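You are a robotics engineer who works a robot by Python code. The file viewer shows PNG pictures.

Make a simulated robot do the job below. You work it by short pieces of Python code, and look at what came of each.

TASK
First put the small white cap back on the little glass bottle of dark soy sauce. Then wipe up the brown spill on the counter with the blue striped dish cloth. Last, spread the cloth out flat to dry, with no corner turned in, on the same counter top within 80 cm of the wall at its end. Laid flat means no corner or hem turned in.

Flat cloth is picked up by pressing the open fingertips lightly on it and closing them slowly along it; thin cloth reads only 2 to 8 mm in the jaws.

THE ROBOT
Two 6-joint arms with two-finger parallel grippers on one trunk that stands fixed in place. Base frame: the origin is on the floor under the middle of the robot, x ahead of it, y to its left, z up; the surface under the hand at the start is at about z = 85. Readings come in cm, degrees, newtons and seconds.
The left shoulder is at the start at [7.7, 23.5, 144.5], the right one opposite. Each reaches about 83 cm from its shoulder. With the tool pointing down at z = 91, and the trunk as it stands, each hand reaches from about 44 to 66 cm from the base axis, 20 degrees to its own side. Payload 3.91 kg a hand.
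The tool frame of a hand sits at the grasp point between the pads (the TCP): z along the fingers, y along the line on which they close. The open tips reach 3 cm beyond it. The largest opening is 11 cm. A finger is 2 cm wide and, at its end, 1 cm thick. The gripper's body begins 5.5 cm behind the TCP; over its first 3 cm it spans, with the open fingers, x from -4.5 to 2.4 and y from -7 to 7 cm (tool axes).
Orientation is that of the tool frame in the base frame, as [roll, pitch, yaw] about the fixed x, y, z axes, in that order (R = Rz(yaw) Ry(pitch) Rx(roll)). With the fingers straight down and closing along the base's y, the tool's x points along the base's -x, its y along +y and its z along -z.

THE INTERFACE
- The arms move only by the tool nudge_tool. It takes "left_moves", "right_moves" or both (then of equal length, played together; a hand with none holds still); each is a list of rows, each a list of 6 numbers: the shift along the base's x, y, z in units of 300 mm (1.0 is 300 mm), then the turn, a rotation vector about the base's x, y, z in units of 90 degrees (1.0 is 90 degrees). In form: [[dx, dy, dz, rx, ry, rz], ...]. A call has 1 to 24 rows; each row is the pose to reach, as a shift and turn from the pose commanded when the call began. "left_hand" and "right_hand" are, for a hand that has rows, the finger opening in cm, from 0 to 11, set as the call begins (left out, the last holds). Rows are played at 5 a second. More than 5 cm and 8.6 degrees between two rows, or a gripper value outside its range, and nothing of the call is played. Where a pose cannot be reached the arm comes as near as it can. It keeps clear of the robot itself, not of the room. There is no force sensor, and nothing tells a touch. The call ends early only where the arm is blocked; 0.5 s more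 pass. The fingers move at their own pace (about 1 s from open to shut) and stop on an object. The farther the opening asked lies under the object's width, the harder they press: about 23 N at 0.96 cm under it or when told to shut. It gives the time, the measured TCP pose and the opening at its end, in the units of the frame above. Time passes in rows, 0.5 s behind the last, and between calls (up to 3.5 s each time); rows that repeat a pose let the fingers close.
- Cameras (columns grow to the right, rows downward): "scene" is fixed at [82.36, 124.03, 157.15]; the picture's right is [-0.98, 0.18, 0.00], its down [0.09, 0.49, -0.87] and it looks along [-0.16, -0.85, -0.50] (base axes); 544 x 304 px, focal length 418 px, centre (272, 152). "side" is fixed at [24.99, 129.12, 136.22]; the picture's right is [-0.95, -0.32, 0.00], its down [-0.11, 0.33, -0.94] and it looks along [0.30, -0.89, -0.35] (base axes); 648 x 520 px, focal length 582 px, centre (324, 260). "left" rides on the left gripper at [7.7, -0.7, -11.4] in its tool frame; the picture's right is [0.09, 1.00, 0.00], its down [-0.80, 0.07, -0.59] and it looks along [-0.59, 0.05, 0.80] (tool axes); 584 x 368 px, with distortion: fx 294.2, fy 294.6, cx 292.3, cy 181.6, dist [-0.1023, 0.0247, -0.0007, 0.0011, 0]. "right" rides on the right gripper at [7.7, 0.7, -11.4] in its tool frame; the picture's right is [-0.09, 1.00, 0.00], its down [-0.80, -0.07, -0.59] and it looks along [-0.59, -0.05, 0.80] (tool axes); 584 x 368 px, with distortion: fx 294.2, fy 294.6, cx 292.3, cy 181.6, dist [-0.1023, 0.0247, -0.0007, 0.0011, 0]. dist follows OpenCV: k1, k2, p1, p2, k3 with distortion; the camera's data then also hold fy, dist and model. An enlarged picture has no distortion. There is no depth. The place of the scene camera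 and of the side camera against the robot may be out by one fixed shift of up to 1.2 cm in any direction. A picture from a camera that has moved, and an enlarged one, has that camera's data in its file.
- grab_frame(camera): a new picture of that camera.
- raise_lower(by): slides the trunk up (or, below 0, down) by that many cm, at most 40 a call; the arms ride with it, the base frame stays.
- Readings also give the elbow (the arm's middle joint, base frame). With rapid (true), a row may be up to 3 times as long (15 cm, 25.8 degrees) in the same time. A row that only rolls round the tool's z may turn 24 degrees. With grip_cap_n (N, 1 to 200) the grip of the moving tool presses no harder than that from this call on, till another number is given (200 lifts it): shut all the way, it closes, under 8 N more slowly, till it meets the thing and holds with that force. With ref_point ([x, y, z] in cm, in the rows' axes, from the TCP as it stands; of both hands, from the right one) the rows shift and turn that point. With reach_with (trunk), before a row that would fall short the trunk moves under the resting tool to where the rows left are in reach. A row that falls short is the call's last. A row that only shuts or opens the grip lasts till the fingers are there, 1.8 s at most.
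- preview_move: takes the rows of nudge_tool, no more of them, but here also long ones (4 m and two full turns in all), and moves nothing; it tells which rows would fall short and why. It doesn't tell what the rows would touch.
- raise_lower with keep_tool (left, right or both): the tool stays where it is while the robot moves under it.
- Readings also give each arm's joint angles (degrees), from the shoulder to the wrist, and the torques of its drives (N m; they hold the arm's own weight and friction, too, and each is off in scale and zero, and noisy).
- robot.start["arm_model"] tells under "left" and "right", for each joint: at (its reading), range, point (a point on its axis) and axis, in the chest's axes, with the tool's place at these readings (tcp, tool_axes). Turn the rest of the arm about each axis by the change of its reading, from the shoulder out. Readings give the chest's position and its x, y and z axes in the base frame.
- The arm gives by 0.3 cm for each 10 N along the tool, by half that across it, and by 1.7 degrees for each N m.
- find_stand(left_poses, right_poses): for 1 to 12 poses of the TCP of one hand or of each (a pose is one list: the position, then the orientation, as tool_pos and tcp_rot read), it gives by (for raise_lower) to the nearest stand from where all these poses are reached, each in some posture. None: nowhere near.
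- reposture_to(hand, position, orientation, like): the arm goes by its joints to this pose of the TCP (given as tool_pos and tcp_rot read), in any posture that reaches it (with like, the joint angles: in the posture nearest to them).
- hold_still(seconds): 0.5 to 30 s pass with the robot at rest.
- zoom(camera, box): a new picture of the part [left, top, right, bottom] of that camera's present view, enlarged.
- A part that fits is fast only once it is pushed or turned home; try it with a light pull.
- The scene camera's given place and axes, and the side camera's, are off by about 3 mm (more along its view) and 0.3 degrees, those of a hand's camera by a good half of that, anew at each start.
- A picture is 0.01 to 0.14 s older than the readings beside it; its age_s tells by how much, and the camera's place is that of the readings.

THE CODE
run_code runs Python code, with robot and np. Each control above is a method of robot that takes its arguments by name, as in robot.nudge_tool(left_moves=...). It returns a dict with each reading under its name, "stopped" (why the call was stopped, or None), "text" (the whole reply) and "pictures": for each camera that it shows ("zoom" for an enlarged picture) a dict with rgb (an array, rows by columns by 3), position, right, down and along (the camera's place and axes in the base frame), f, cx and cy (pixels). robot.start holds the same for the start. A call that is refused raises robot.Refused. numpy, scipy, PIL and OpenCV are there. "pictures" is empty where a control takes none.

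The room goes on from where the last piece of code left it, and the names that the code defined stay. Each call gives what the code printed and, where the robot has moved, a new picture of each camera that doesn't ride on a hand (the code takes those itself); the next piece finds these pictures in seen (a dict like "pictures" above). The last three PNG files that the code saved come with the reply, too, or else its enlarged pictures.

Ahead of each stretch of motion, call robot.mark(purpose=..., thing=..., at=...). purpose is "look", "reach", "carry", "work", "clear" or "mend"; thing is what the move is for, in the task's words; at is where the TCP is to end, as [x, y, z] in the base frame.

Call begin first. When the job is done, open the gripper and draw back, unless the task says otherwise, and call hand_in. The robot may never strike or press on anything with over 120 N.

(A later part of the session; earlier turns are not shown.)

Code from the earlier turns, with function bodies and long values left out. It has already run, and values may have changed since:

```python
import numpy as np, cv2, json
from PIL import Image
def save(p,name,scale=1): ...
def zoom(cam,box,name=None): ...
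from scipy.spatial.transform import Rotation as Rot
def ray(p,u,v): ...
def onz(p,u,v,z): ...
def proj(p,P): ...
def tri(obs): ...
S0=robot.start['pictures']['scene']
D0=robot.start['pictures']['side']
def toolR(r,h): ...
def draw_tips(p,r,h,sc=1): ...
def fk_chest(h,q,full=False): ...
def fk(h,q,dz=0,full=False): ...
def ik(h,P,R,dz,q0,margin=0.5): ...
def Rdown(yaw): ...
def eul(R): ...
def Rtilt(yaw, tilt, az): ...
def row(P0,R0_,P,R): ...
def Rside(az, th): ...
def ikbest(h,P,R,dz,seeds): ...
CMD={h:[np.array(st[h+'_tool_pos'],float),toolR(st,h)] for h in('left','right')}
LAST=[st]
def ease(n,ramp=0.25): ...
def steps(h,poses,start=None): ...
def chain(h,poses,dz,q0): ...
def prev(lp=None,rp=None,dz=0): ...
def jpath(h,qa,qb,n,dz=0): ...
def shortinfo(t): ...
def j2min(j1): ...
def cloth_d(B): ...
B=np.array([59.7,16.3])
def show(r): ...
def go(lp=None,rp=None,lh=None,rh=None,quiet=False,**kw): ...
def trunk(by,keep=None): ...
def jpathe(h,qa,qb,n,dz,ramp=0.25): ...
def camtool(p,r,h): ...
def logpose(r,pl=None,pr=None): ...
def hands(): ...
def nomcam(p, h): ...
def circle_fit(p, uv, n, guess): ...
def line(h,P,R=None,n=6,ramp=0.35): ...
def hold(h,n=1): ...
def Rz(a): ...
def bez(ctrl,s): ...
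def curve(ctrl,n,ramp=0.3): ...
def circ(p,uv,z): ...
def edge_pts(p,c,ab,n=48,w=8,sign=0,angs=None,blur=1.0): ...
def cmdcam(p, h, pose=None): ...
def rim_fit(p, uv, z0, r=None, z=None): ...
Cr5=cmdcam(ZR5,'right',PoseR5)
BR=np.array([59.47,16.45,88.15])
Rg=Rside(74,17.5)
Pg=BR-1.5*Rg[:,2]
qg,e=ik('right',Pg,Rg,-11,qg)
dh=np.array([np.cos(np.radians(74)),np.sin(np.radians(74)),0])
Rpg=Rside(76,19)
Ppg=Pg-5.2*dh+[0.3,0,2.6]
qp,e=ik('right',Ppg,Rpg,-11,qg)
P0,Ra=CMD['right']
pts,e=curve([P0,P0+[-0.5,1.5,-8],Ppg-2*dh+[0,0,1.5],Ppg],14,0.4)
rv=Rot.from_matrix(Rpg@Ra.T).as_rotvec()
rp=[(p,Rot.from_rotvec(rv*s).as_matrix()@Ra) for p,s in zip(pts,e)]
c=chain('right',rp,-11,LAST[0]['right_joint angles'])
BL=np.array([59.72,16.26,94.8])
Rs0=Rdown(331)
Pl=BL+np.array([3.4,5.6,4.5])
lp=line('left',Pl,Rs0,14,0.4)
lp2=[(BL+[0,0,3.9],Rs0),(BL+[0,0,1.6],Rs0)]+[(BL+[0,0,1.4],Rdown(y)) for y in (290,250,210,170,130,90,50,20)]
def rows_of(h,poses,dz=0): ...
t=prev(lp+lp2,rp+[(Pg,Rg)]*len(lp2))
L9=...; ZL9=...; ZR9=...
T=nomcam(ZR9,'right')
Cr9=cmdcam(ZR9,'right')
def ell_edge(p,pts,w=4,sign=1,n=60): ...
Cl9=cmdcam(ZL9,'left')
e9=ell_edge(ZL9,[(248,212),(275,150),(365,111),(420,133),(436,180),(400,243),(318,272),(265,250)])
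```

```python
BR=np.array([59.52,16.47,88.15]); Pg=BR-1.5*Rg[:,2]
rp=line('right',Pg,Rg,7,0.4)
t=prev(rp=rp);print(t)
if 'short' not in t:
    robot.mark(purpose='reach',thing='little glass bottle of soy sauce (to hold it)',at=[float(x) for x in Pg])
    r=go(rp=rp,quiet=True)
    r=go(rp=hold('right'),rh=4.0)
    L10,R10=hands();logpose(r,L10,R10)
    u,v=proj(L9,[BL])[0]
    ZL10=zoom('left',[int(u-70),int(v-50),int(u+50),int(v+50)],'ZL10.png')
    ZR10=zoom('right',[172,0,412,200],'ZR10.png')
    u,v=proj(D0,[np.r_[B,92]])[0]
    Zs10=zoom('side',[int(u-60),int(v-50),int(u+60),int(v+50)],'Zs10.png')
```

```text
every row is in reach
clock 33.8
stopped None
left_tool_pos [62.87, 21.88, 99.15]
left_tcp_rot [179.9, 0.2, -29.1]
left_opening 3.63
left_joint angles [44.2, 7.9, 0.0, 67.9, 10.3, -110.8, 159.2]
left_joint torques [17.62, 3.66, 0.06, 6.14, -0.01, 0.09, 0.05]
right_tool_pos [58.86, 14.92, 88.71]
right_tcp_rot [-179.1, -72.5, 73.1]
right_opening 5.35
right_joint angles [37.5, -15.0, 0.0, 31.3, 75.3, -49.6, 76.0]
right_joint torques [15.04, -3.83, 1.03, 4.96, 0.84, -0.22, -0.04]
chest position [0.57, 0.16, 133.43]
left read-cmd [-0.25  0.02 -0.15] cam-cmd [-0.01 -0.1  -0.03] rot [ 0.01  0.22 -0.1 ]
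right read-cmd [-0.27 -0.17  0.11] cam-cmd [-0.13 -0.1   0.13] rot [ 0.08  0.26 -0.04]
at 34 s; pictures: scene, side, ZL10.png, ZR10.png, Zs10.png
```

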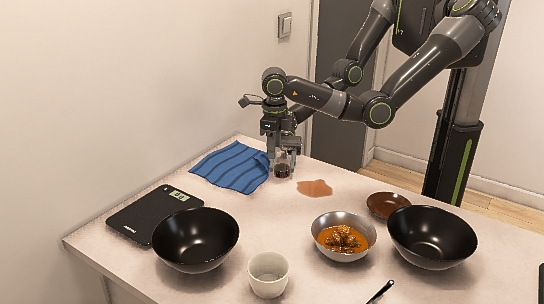

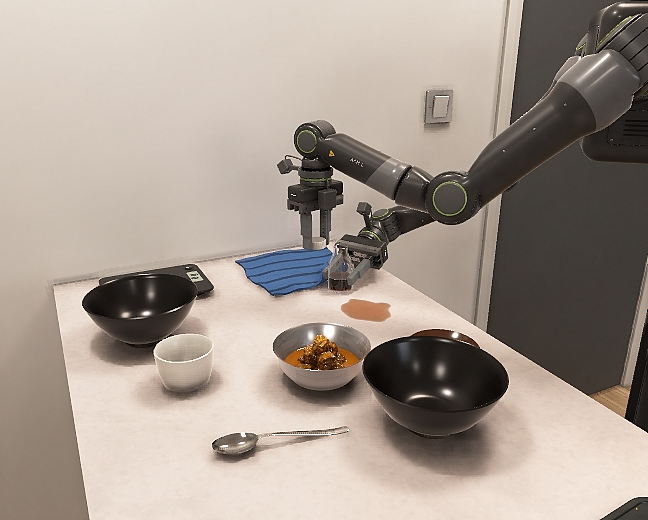

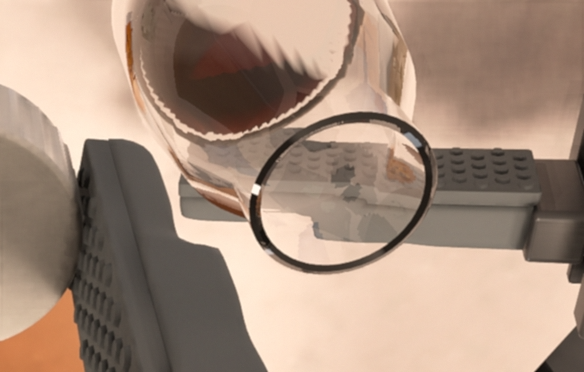

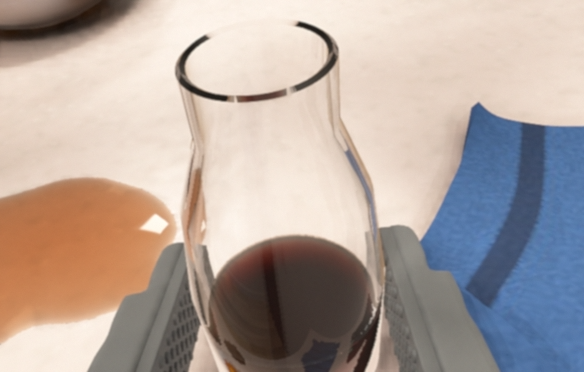

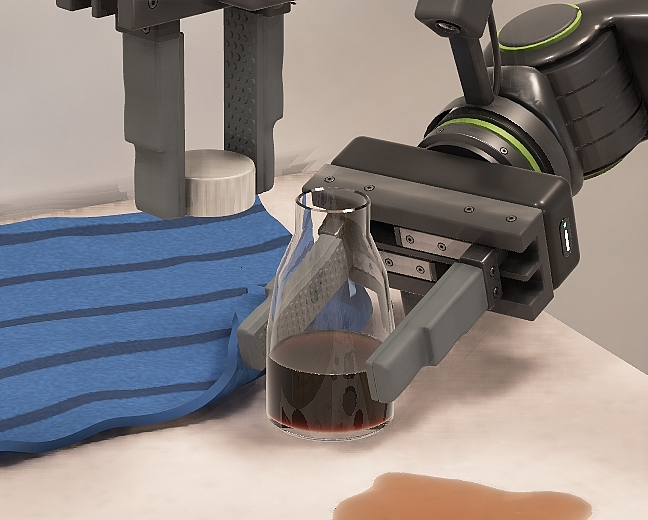

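```python
Cl10=cmdcam(ZL10,'left')
e10=ell_edge(ZL10,[(249,213),(276,151),(366,112),(421,134),(437,181),(401,244),(319,273),(266,251)])
m=rim_fit(Cl10,e10,94.8,z=94.8);print(m,rim_fit(Cl10,e10,94.8,r=1.55))
ZL10c=zoom('left',[222,100,362,200]);
T=nomcam(ZL10c,'left')
cc=proj(T,[[0.08+1.88*np.cos(a),1.88*np.sin(a),1.7] for a in np.linspace(0,2*np.pi,12,endpoint=False)])
ec=ell_edge(ZL10c,cc,w=5,sign=0,n=72); ec=ec[np.abs(ec[:,0]-cc[:,0].mean())<100]
print('cap in tool',rim_fit(T,ec,1.7,z=1.7),rim_fit(T,ec,1.7,r=1.88))
Pm=np.array([59.62,16.19,94.8])-Rs0@[0.08,0.0,0]
P0=CMD['left'][0]; Pe=Pm+[0,0,3.68]
pts,e=curve([P0,Pe+[0,0,0.7],Pe],8,0.4); lp=[(p,Rs0) for p in pts]
t=prev(lp);print(t)
if 'short' not in t:
    robot.mark(purpose='carry',thing='small white cap',at=[float(x) for x in Pm+[0,0,1.9]])
    r=go(lp)
    ZR11=zoom('right',[212,0,342,82],'ZR11.png')
    u,v=proj(D0,[np.r_[B,95]])[0]
    Zs11=zoom('side',[int(u-35),int(v-28),int(u+35),int(v+28)],'Zs11.png')
    u,v=proj(S0,[np.r_[B,95]])[0]
    Zc11=zoom('scene',[int(u-32),int(v-18),int(u+32),int(v+18)],'Zc11.png')
```

```text
(array([59.61, 16.16,  1.53]), 0.024) (array([59.5 , 16.13, 94.63]), 0.024)
cap in tool (array([ 0.09, -0.  ,  1.8 ]), 0.002) (array([-0.24,  0.03,  2.27]), 0.002)
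every row is in reach
clock 35.6
stopped None
left_tool_pos [59.39, 16.23, 98.49]
left_tcp_rot [179.9, 0.3, -29.1]
left_opening 3.63
left_joint angles [39.4, -0.2, 0.0, 76.7, 3.2, -114.7, 161.5]
left_joint torques [16.51, 1.67, 0.04, 5.91, -0.02, 0.15, 0.03]
right_tool_pos [58.86, 14.91, 88.71]
right_tcp_rot [-179.1, -72.6, 73.2]
right_opening 5.35
right_joint angles [37.6, -15.1, 0.0, 31.2, 75.4, -49.5, 75.9]
right_joint torques [14.79, -3.82, 0.97, 5.36, 0.91, -0.27, -0.05]
chest position [0.55, 0.12, 133.43]
at 36 s; pictures: scene, side, ZR11.png, Zs11.png, Zc11.png
```

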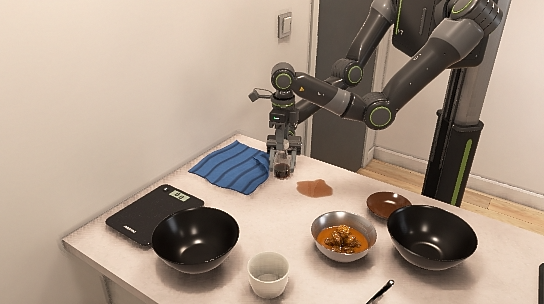

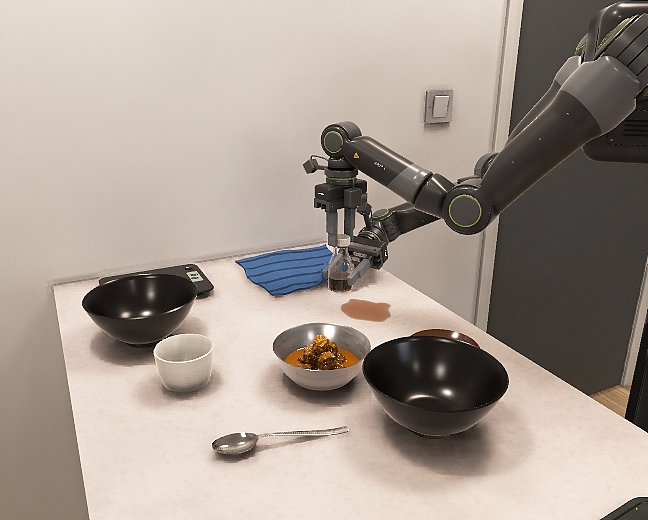

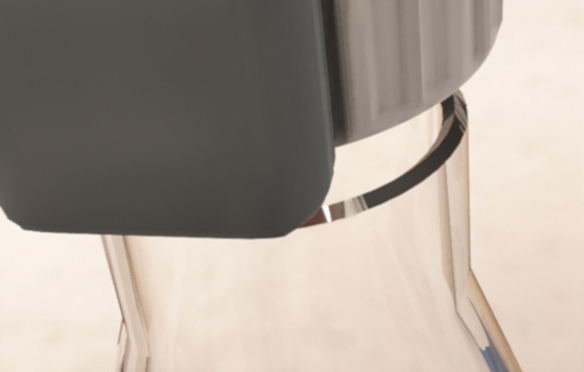

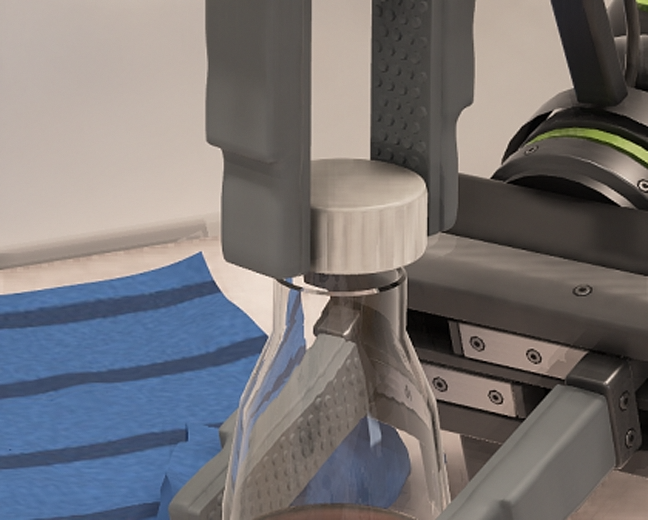

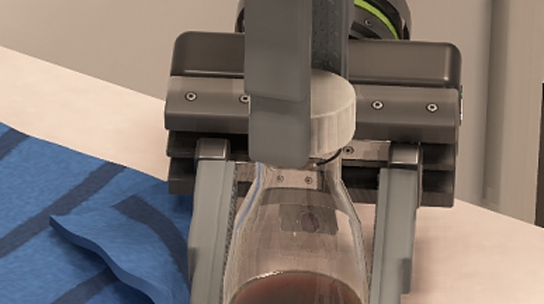

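```python
def circle3(c,r,n=72): return np.array([[c[0]+r*np.cos(a),c[1]+r*np.sin(a),c[2]] for a in np.linspace(0,2*np.pi,n)])
def overlay(p,curves,sc=2,off=(0,0)):
    im=cv2.resize(p['rgb'].astype(np.uint8),None,fx=sc,fy=sc,interpolation=cv2.INTER_CUBIC)
    for P,col in curves:
        q=(proj(p,P)+off+0.0)*sc+(sc-1)/2
        cv2.polylines(im,[np.round(q*16).astype(np.int32)],False,col,1,cv2.LINE_AA,4)
    return im
# neck centre as each camera saw it before the cap came
def center_from(p,u,v,z): return onz(p,u,v,z)
cs=onz(Zs10,333,200.5,95.05); print(cs)
Cr10=cmdcam(ZR10,'right'); er=ell_edge(ZR10,[(175,70),(195,40),(230,24),(300,20),(339,52),(325,78),(280,97),(235,101),(195,93)],w=3)
mr=rim_fit(Cr10,er,94.6,r=1.55);print(mr);cr=mr[0]
Cr11=cmdcam(ZR11,'right')
def curves(c,gap=0.45,d=(0,0)):
    cc=np.array(c)+[d[0],d[1],gap]
    return [(circle3(c,1.55),(0,255,0)),(circle3(cc,1.86),(255,0,0)),(circle3(cc+[0,0,1.55],1.86),(255,0,0))]
Image.fromarray(overlay(Zs11,curves(cs))).save('a.png')
Image.fromarray(overlay(Cr11,curves(cr))).save('b.png')
cq=onz(Zc11,*proj(Zc11,[cs])[0],95.05)
Image.fromarray(overlay(Zc11,curves(cq))).save('c.png')
```

```text
[59.3  16.87 95.05]
(array([59.4 , 16.65, 94.63]), 0.03)
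at 36 s; pictures: a.png, b.png, c.png
```

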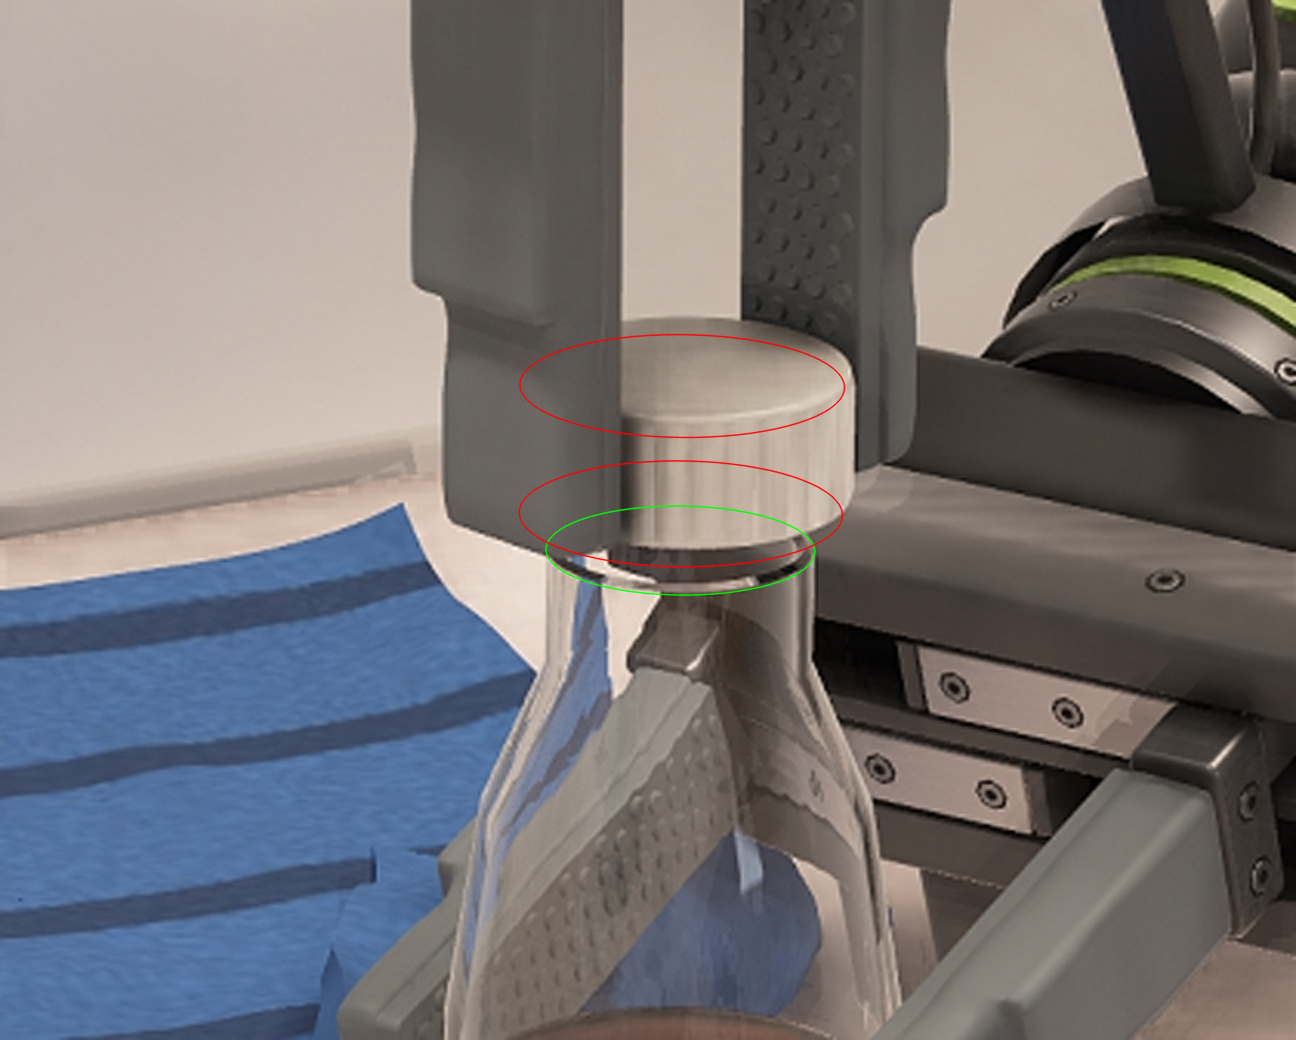

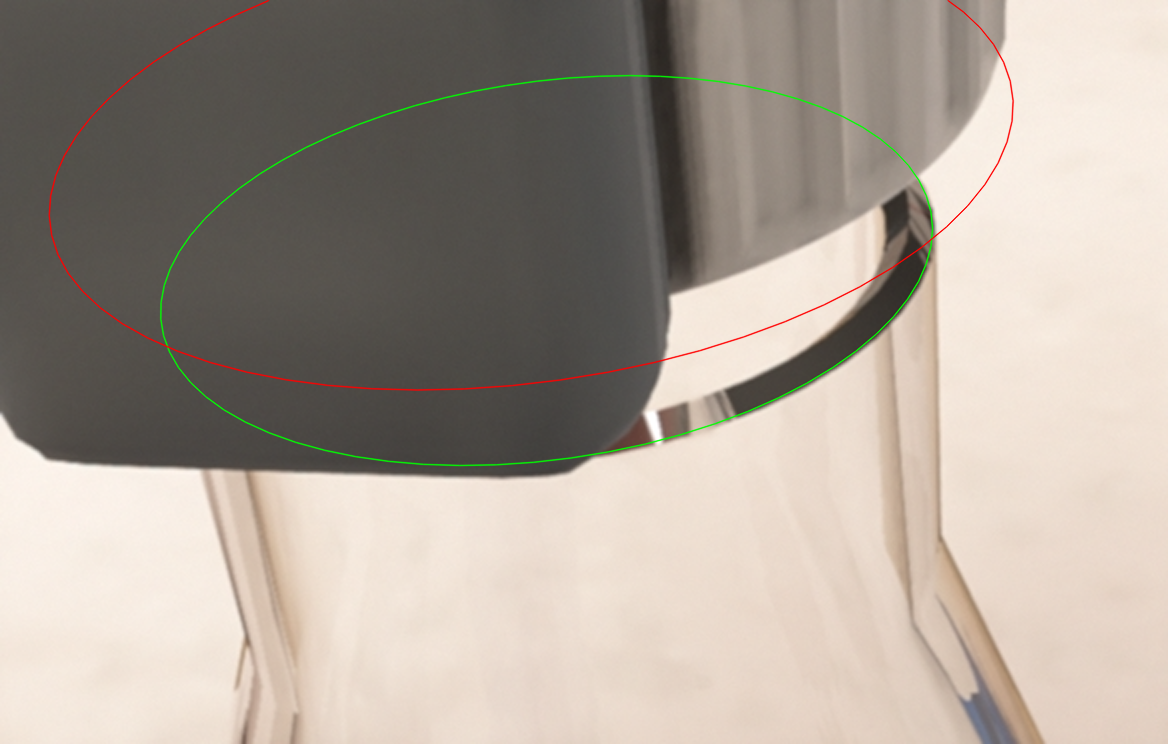

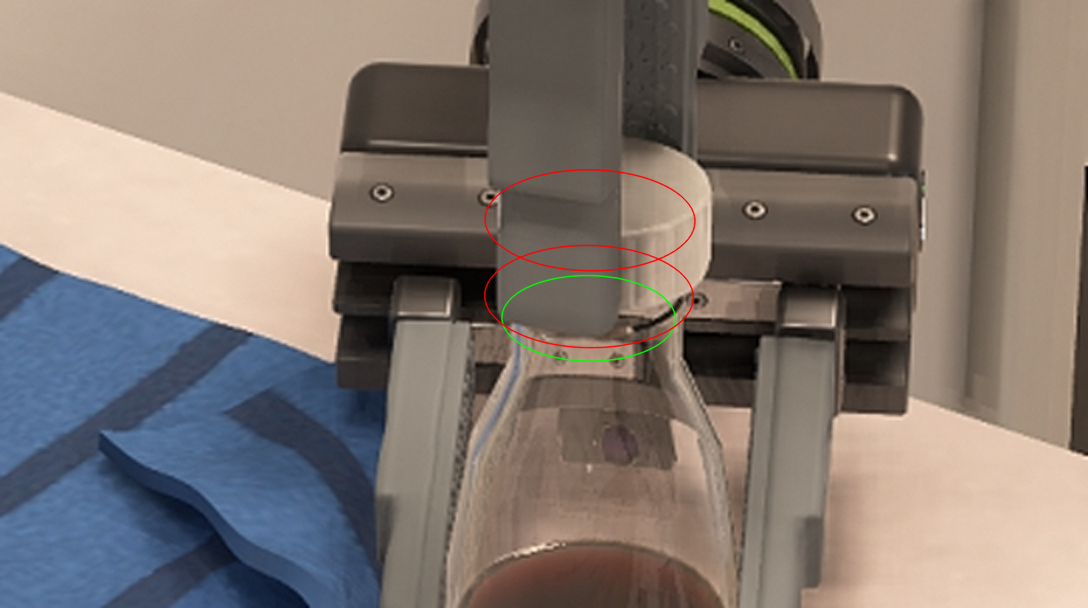

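```python
def tq(r,h='left'): print(h,'cmd',CMD[h][0],'read',r[h+'_tool_pos'],r[h+'_tcp_rot'],'open',r[h+'_opening'],'q',r[h+'_joint angles'],'tq',r[h+'_joint torques'])
def sidez(name=None,z=95,hw=35):
    u,v=proj(D0,[np.r_[B,z]])[0]
    return zoom('side',[int(u-hw),int(v-hw*0.8),int(u+hw),int(v+hw*0.8)],name)
P0=CMD['left'][0].copy(); d=np.array([0.10,-0.04,0])
lp=[(P0+d*0.8+[0,0,-0.15],Rs0),(P0+d+[0,0,-0.5],Rs0),(P0+d+[0,0,-0.9],Rs0),(P0+d+[0,0,-1.25],Rs0),(P0+d+[0,0,-1.45],Rs0)]
r=go(lp,quiet=True);tq(r);tq(r,'right')
Zs12=sidez('Zs12.png'); ZR12=zoom('right',[192,0,362,107],'ZR12.png')
```

```text
left cmd [59.65 16.19 97.03] read [59.5, 16.16, 97.08] [179.9, 0.3, -29.1] open 3.63 q [38.9, -0.5, 0.0, 74.6, 2.8, -112.2, 161.3] tq [15.61, 1.35, -0.05, 6.14, -0.03, 0.14, 0.06]
right cmd [59.13 15.09 88.6 ] read [58.86, 14.9, 88.71] [-179.1, -72.6, 73.1] open 5.35 q [37.6, -15.0, 0.0, 31.2, 75.4, -49.6, 75.9] tq [14.99, -4.09, 1.13, 5.24, 0.81, -0.23, -0.02]
at 37 s; pictures: scene, side, Zs12.png, ZR12.png
```

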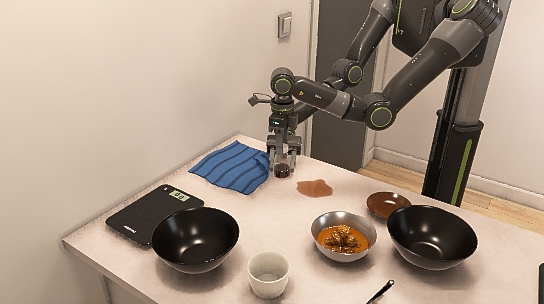

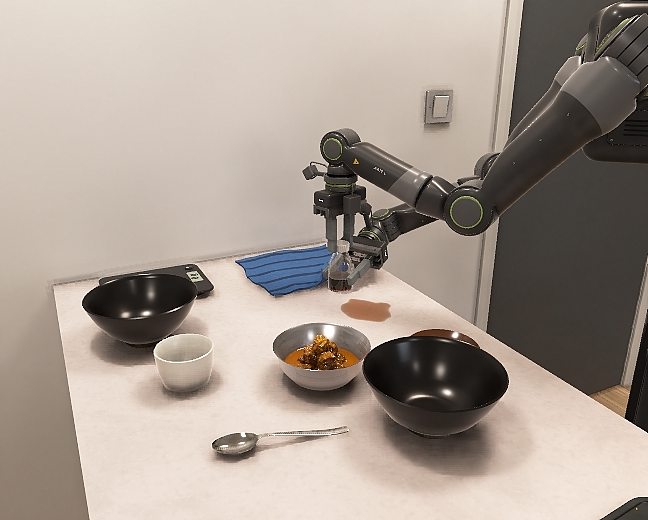

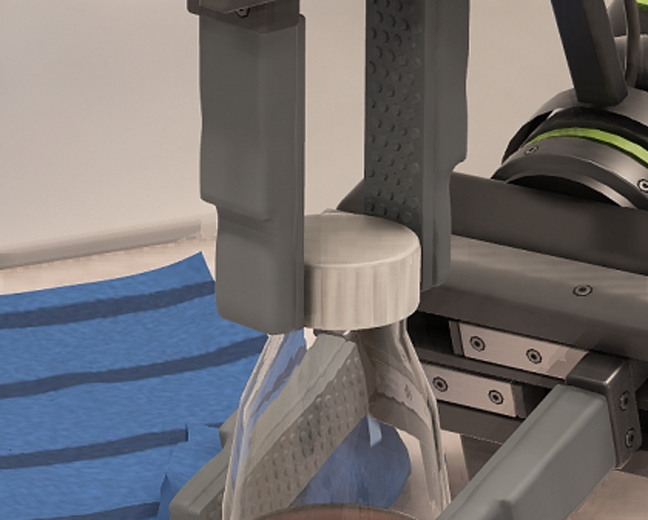

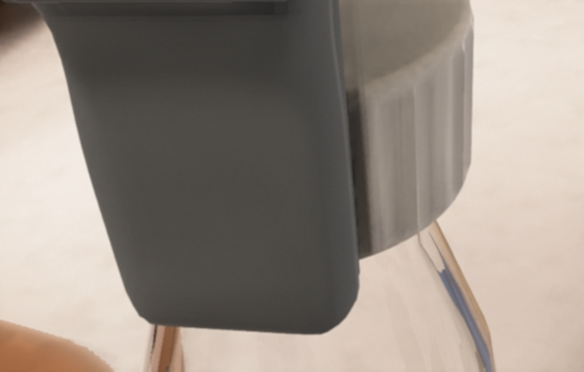

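```python
r=go(line('left',CMD['left'][0]+[0,0,-0.55],None,3),quiet=True);tq(r);tq(r,'right')
Zs13=sidez('Zs13.png'); ZR13=zoom('right',[192,0,362,107],'ZR13.png')
def shift(a,b,box,s=40):
    x0,y0,x1,y1=box;A=a['rgb'].astype(np.float32).mean(2);Bm=b['rgb'].astype(np.float32).mean(2)
    X0,Y0=max(0,x0-s),max(0,y0-s)
    m=cv2.matchTemplate(Bm[Y0:y1+s,X0:x1+s],A[y0:y1,x0:x1],cv2.TM_CCOEFF_NORMED);j,i=np.unravel_index(m.argmax(),m.shape)
    def sub(l,c,r_): return 0.5*(l-r_)/(l-2*c+r_)
    di=sub(*m[j,i-1:i+2]) if 0<i<m.shape[1]-1 else 0; dj=sub(*m[j-1:j+2,i]) if 0<j<m.shape[0]-1 else 0
    return round(float(i+di+X0-x0),1),round(float(j+dj+Y0-y0),1),round(float(m.max()),2)
print('finger',shift(Zs12,Zs13,(190,170,290,290)),'cap',shift(Zs12,Zs13,(310,225,415,320)),'bottle',shift(Zs12,Zs13,(400,370,450,480)))
print('finger 11->12',shift(Zs11,Zs12,(195,115,295,235),70))
```

```text
left cmd [59.65 16.19 96.48] read [59.55, 16.36, 96.51] [179.9, 0.3, -29.1] open 3.63 q [38.6, -0.5, 0.0, 74.1, 2.7, -111.3, 161.1] tq [15.99, 1.55, -0.01, 5.62, 0.16, 0.22, 0.07]
right cmd [59.13 15.09 88.6 ] read [59.01, 14.94, 88.79] [-179.1, -72.6, 73.1] open 5.35 q [37.6, -15.0, 0.0, 31.1, 75.5, -49.5, 75.8] tq [15.12, -4.12, 0.95, 4.8, 0.96, -0.38, -0.08]
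finger (0.7, 2.4, 0.82) cap (0.7, 23.4, 0.97) bottle (0.0, -0.1, 1.0)
finger 11->12 (-21.3, -47.9, 0.9)
at 38 s; pictures: scene, side, Zs13.png, ZR13.png
```

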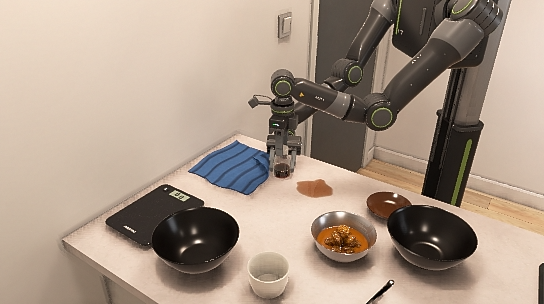

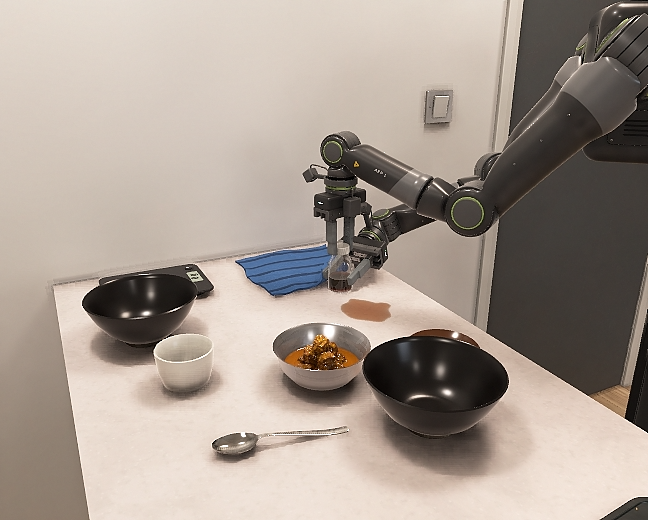

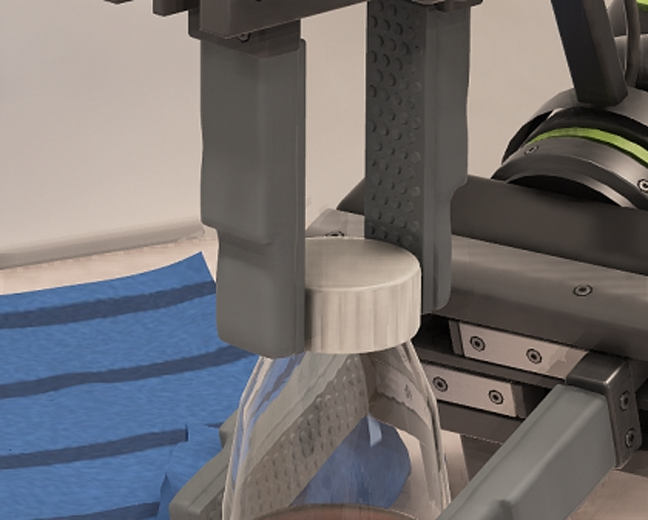

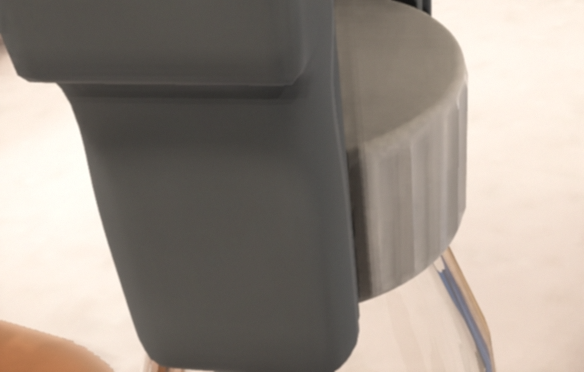

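```python
robot.mark(purpose='work',thing='small white cap',at=[float(x) for x in CMD['left'][0]+[0,0,-0.35]])
r=go(line('left',CMD['left'][0]+[0,0,-0.35],None,2),quiet=True);tq(r);tq(r,'right')
Zs14=sidez('Zs14.png'); ZR14=zoom('right',[192,0,362,107],'ZR14.png')
print('cap',shift(Zs13,Zs14,(310,245,415,345)),'hand',shift(Zs13,Zs14,(370,30,460,220),15),'bottle',shift(Zs13,Zs14,(400,370,450,480)))
ZL14=zoom('left',[222,100,362,200],'ZL14.png')
```

```text
left cmd [59.65 16.19 96.13] read [59.56, 16.36, 96.51] [179.9, 0.2, -29.1] open 3.63 q [38.6, -0.5, 0.0, 74.0, 2.7, -111.2, 161.1] tq [13.65, 0.75, -0.24, 4.37, -0.03, 0.62, 0.04]
right cmd [59.13 15.09 88.6 ] read [59.01, 14.94, 88.79] [-179.1, -72.6, 73.1] open 5.35 q [37.8, -15.0, 0.0, 30.8, 75.7, -49.5, 75.6] tq [15.35, -4.7, 1.12, 5.11, 1.05, -0.74, -0.14]
cap (-0.6, -0.1, 0.99) hand (-1.0, 0.1, 0.98) bottle (-0.0, 0.1, 1.0)
at 38 s; pictures: scene, side, Zs14.png, ZR14.png, ZL14.png
```

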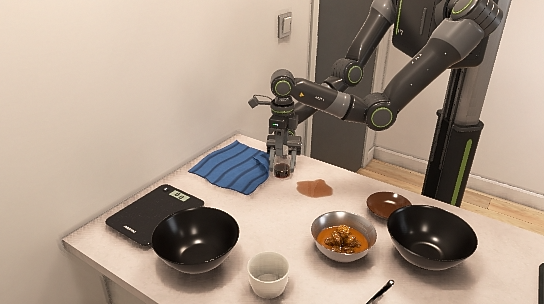

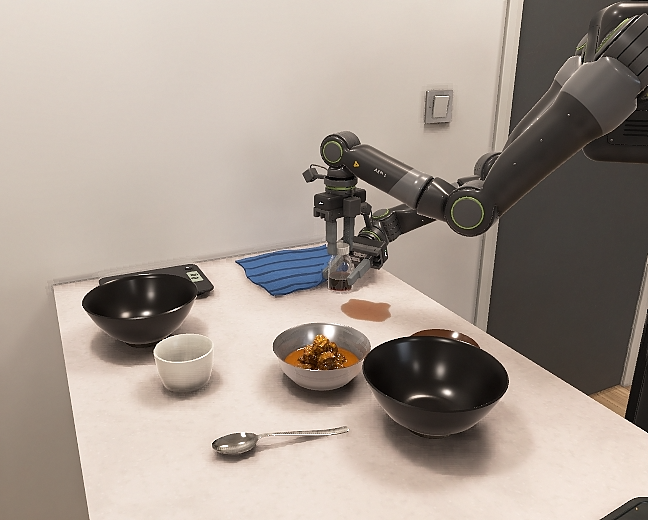

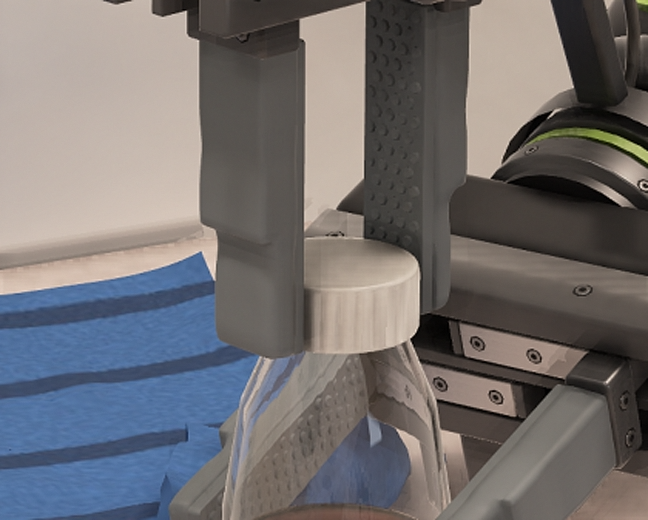

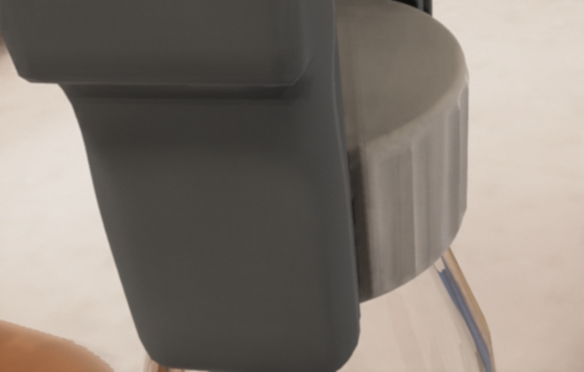

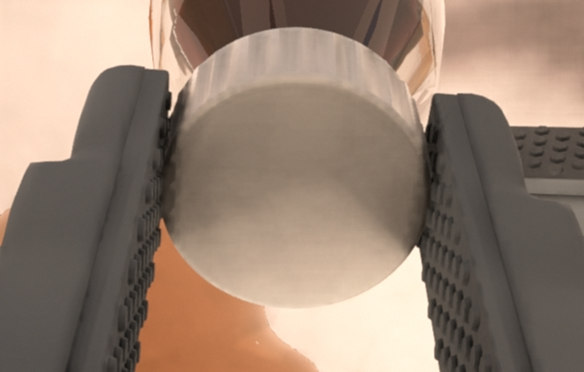

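```python
def roll(h,ang,n,ramp=0.2):
    P0,Ra=CMD[h]; return [(P0.copy(),Rz(ang*s)@Ra) for s in ease(n,ramp)]
lp=roll('left',-180,14);print(steps('left',lp))
t=prev(lp);print(t)
if 'short' not in t:
    r=go(lp,quiet=True);tq(r);tq(r,'right');print(eul(CMD['left'][1]))
    Zs15=sidez('Zs15.png'); ZR15=zoom('right',[192,0,362,107],'ZR15.png');ZL15=zoom('left',[222,100,362,200],'ZL15.png')
    print('cap',shift(Zs14,Zs15,(310,245,415,345)),'hand',shift(Zs14,Zs15,(370,30,460,220),25),'bottle',shift(Zs14,Zs15,(400,370,450,480)))
    print('cap in hand',shift(ZL14,ZL15,(200,35,400,90),20))
```

```text
(0, np.float64(16.05))
every row is in reach
left cmd [59.65 16.19 96.13] read [59.55, 16.16, 96.25] [-180.0, 0.4, 151.7] open 3.65 q [38.1, -0.6, 0.0, 74.5, 2.7, -110.5, -18.2] tq [13.84, 0.99, 0.09, 5.48, -0.1, -0.27, 0.01]
right cmd [59.13 15.09 88.6 ] read [59.02, 14.96, 88.79] [-179.6, -72.6, 73.2] open 5.35 q [37.3, -15.2, 0.0, 31.7, 75.0, -49.1, 76.1] tq [15.18, -3.52, 1.12, 4.73, 0.94, -0.53, -0.05]
[180.0, 0.0, 151.0]
cap (0.6, -1.0, 0.95) hand (0.2, 10.1, 0.94) bottle (-1.1, -0.3, 0.92)
cap in hand (2.5, -11.3, 0.91)
at 41 s; pictures: scene, side, Zs15.png, ZR15.png, ZL15.png
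```

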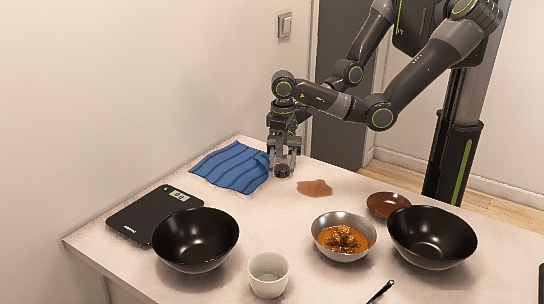

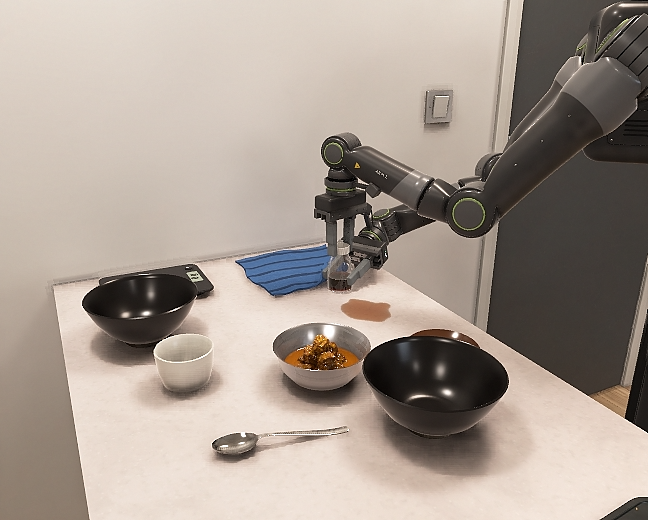

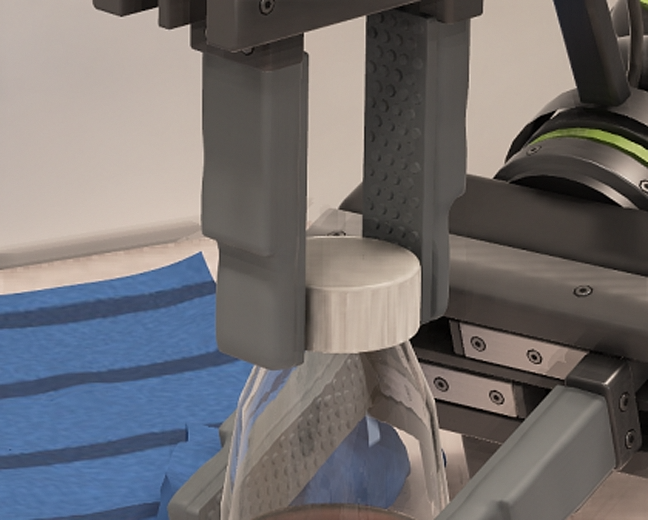

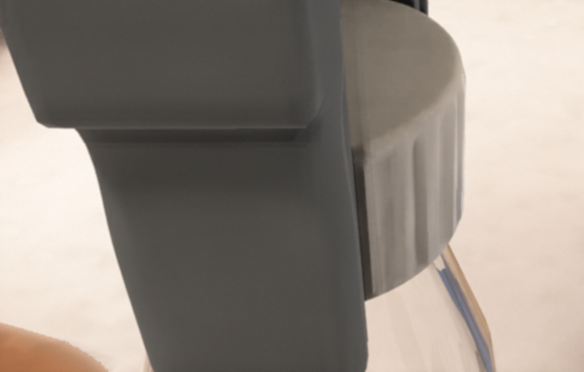

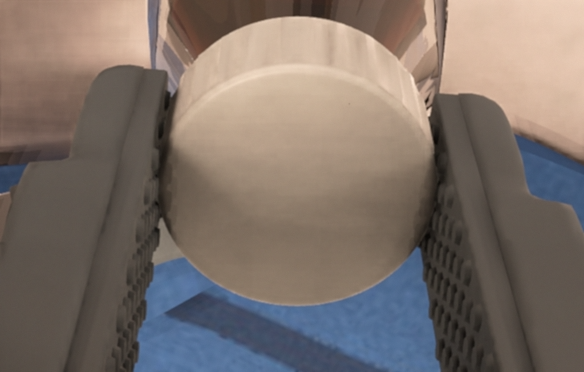

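```python
from scipy.ndimage import map_coordinates, gaussian_filter1d
def capfit(p,c0,zt):
    T=nomcam(p,'left')
    cc=proj(T,circle3([c0[0],c0[1],zt],1.82,13)[:-1])
    ec=ell_edge(p,cc,w=7,sign=0,n=72); ec=ec[np.abs(ec[:,0]-cc[:,0].mean())<100]
    return rim_fit(T,ec,zt,z=zt)
print(capfit(ZL14,(0.09,0),1.7),capfit(ZL15,(0.38,0),1.45))
def unwrap(p,c,z0,z1,a0,a1,r=1.86,n=900,m=80):
    A=np.radians(np.linspace(a0,a1,n));Z=np.linspace(z0,z1,m)
    P=np.array([[c[0]+r*np.cos(a),c[1]+r*np.sin(a),z] for z in Z for a in A])
    q=proj(p,P);g=p['rgb'].astype(np.float32).mean(2)
    return map_coordinates(g,[q[:,1],q[:,0]],order=1).reshape(m,n)
def hp(U):
    U=U-gaussian_filter1d(U,40,axis=1); return np.clip(128+U*9,0,255).astype(np.uint8)
U=[unwrap(nomcam(ZL10c,'left'),(0.09,0),1.8,3.15,-55,55),unwrap(nomcam(ZL14,'left'),(0.09,0),1.8,3.15,-55,55),unwrap(nomcam(ZL15,'left'),(0.38,0),1.55,2.9,-55,55)]
Image.fromarray(np.vstack([np.vstack([hp(u),np.zeros((6,900),np.uint8)]) for u in U])).save('a.png')
V=[unwrap(p,cs,cs[2]+0.15,cs[2]-1.15,105,185) for p in(Zs13,Zs14,Zs15)]
V+=[unwrap(cmdcam(p,'right'),cr,cr[2]+0.15,cr[2]-1.15,-95,-20) for p in(ZR13,ZR14,ZR15)]
Image.fromarray(np.vstack([np.vstack([hp(u),np.zeros((6,900),np.uint8)]) for u in V])).save('b.png')
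```

```text
(array([ 0.1 , -0.  ,  1.71]), 0.003) (array([ 0.39, -0.  ,  1.71]), 0.003)
at 41 s; pictures: a.png, b.png
```

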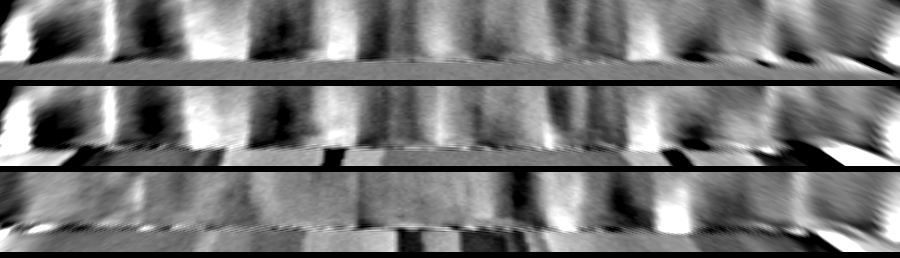

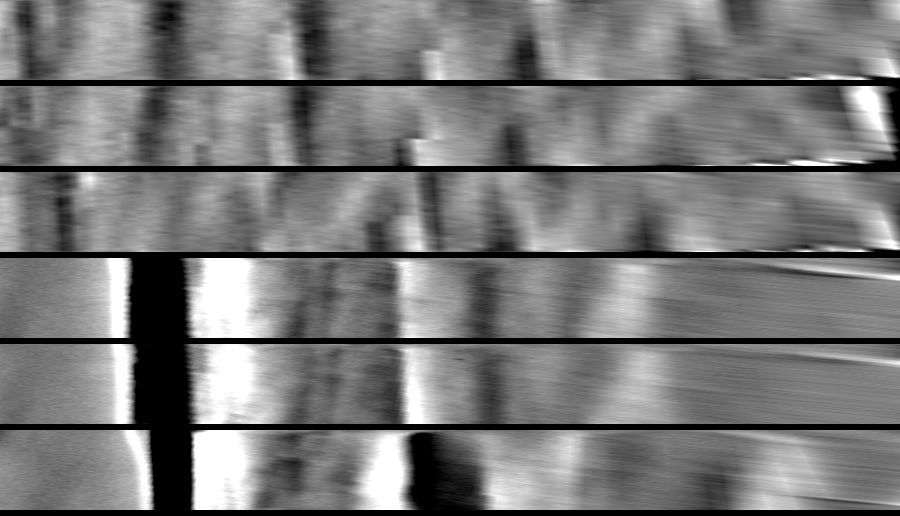

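```python
r=go(roll('left',-20,3),quiet=True);tq(r);tq(r,'right');print(eul(CMD['left'][1]))
Zs16=sidez('Zs16.png'); ZR16=zoom('right',[192,0,362,107],'ZR16.png');ZL16=zoom('left',[222,100,362,200])
V=[unwrap(cmdcam(p,'right'),cr,cr[2]+0.15,cr[2]-1.15,-95,-20) for p in(ZR15,ZR16)]+[unwrap(p,cs,cs[2]+0.15,cs[2]-1.15,105,185) for p in(Zs15,Zs16)]
f16=capfit(ZL16,(0.38,0),1.45);print(f16)
V+=[unwrap(nomcam(ZL15,'left'),(0.39,0),1.55,2.9,-55,55),unwrap(nomcam(ZL16,'left'),f16[0][:2],1.55,2.9,-55,55)]
Image.fromarray(np.vstack([np.vstack([hp(u),np.zeros((6,900),np.uint8)]) for u in V])).save('b.png')
```

```text
left cmd [59.65 16.19 96.13] read [59.51, 16.16, 96.23] [-180.0, 0.0, 131.4] open 3.65 q [38.2, -0.6, 0.0, 74.2, 2.5, -110.7, -38.5] tq [13.83, 2.27, -0.15, 5.71, -0.22, -0.25, 0.03]
right cmd [59.13 15.09 88.6 ] read [59.02, 14.99, 88.79] [-179.5, -72.4, 72.9] open 5.35 q [37.3, -15.2, 0.0, 31.6, 75.1, -49.0, 76.1] tq [14.8, -3.0, 1.16, 4.85, 0.9, -0.44, -0.11]
[180.0, 0.0, 131.0]
(array([ 0.39, -0.  ,  1.71]), 0.003)
at 42 s; pictures: scene, side, Zs16.png, ZR16.png, b.png
```

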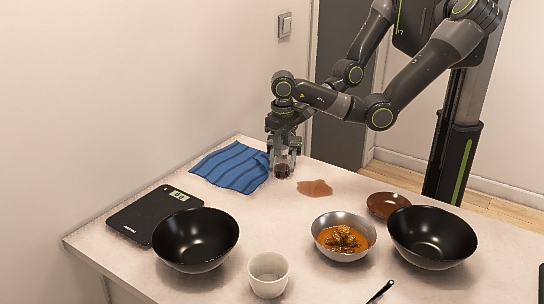

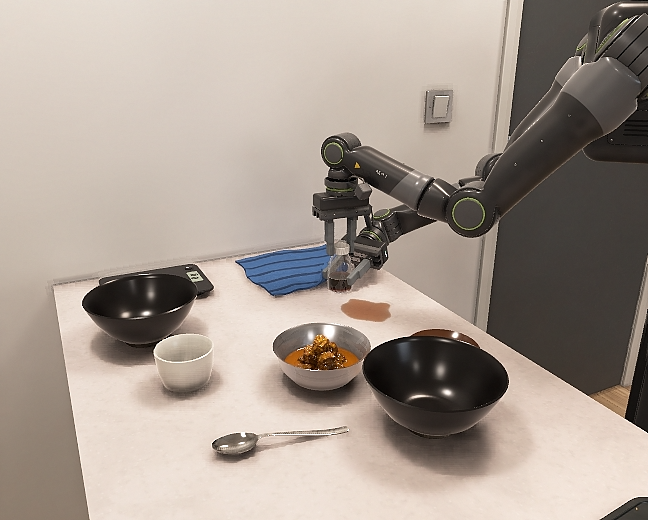

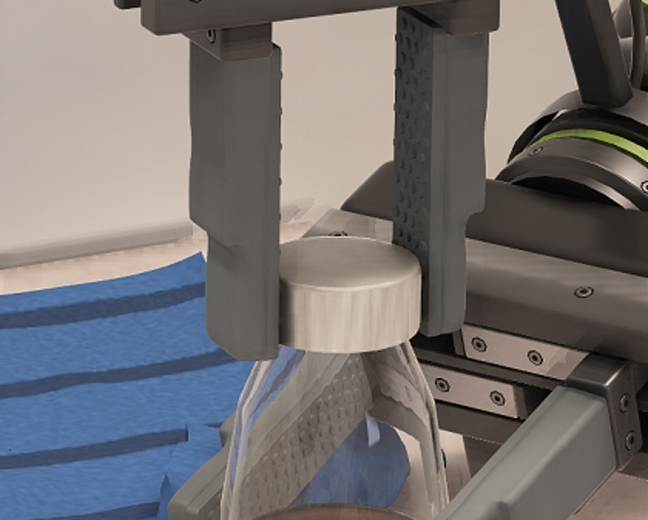

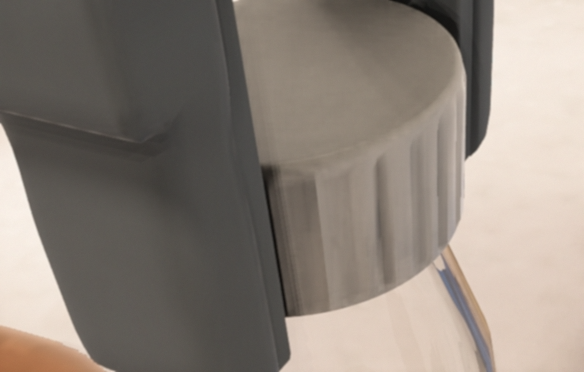

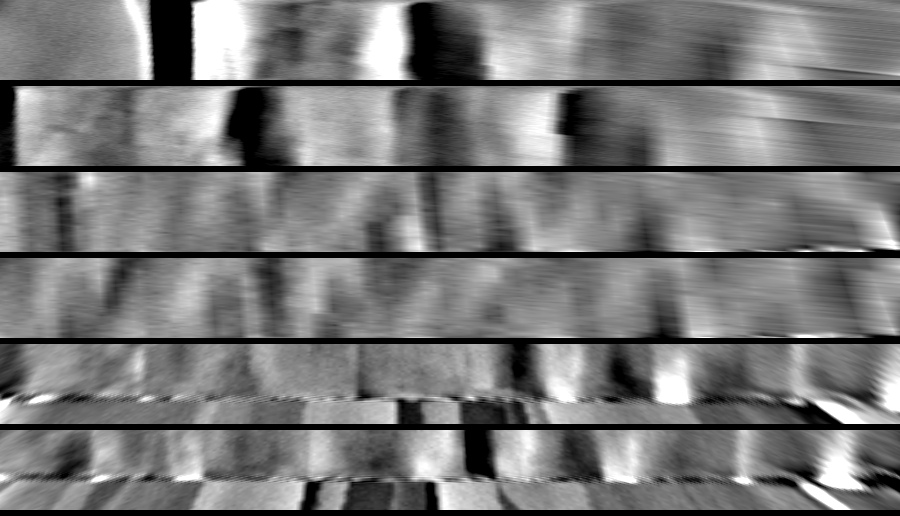

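```python
ZRa=zoom('right',[240,20,338,82]);ZLa=zoom('left',[244,90,342,152]);ZRb0=zoom('right',[200,60,400,215])
r=go(roll('left',-4,1),quiet=True);tq(r);tq(r,'right');print(eul(CMD['left'][1]))
ZRb=zoom('right',[240,20,338,82]);ZLb=zoom('left',[244,90,342,152]);ZRb1=zoom('right',[200,60,400,215])
Zs17=sidez()
V=[unwrap(cmdcam(p,'right'),cr,cr[2]+0.15,cr[2]-1.15,-95,-20) for p in(ZRa,ZRb)]
V+=[unwrap(nomcam(p,'left'),(0.39,0),1.55,2.9,-55,55) for p in(ZLa,ZLb)]
Image.fromarray(np.vstack([np.vstack([hp(u),np.zeros((6,900),np.uint8)]) for u in V])).save('b.png')
Image.fromarray(np.vstack([np.hstack([ZRa['rgb'],ZRb['rgb']]),np.hstack([ZLa['rgb'],ZLb['rgb']])]).astype(np.uint8)).save('a.png')
Image.fromarray(np.hstack([ZRb0['rgb'],ZRb1['rgb']]).astype(np.uint8)).save('c.png')
```

```text
left cmd [59.65 16.19 96.13] read [59.51, 16.19, 96.23] [-179.8, 0.1, 127.1] open 3.6 q [38.2, -0.5, 0.0, 74.1, 2.9, -110.7, -42.8] tq [14.82, 2.9, -0.19, 5.22, -0.29, -0.03, 0.0]
right cmd [59.13 15.09 88.6 ] read [58.87, 15.06, 88.68] [-179.5, -72.3, 73.1] open 5.35 q [37.5, -15.2, 0.0, 31.3, 75.1, -49.1, 76.1] tq [14.77, -2.96, 1.12, 5.04, 0.9, -0.57, -0.06]
[180.0, 0.0, 127.0]
at 43 s; pictures: scene, side, b.png, a.png, c.png
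```

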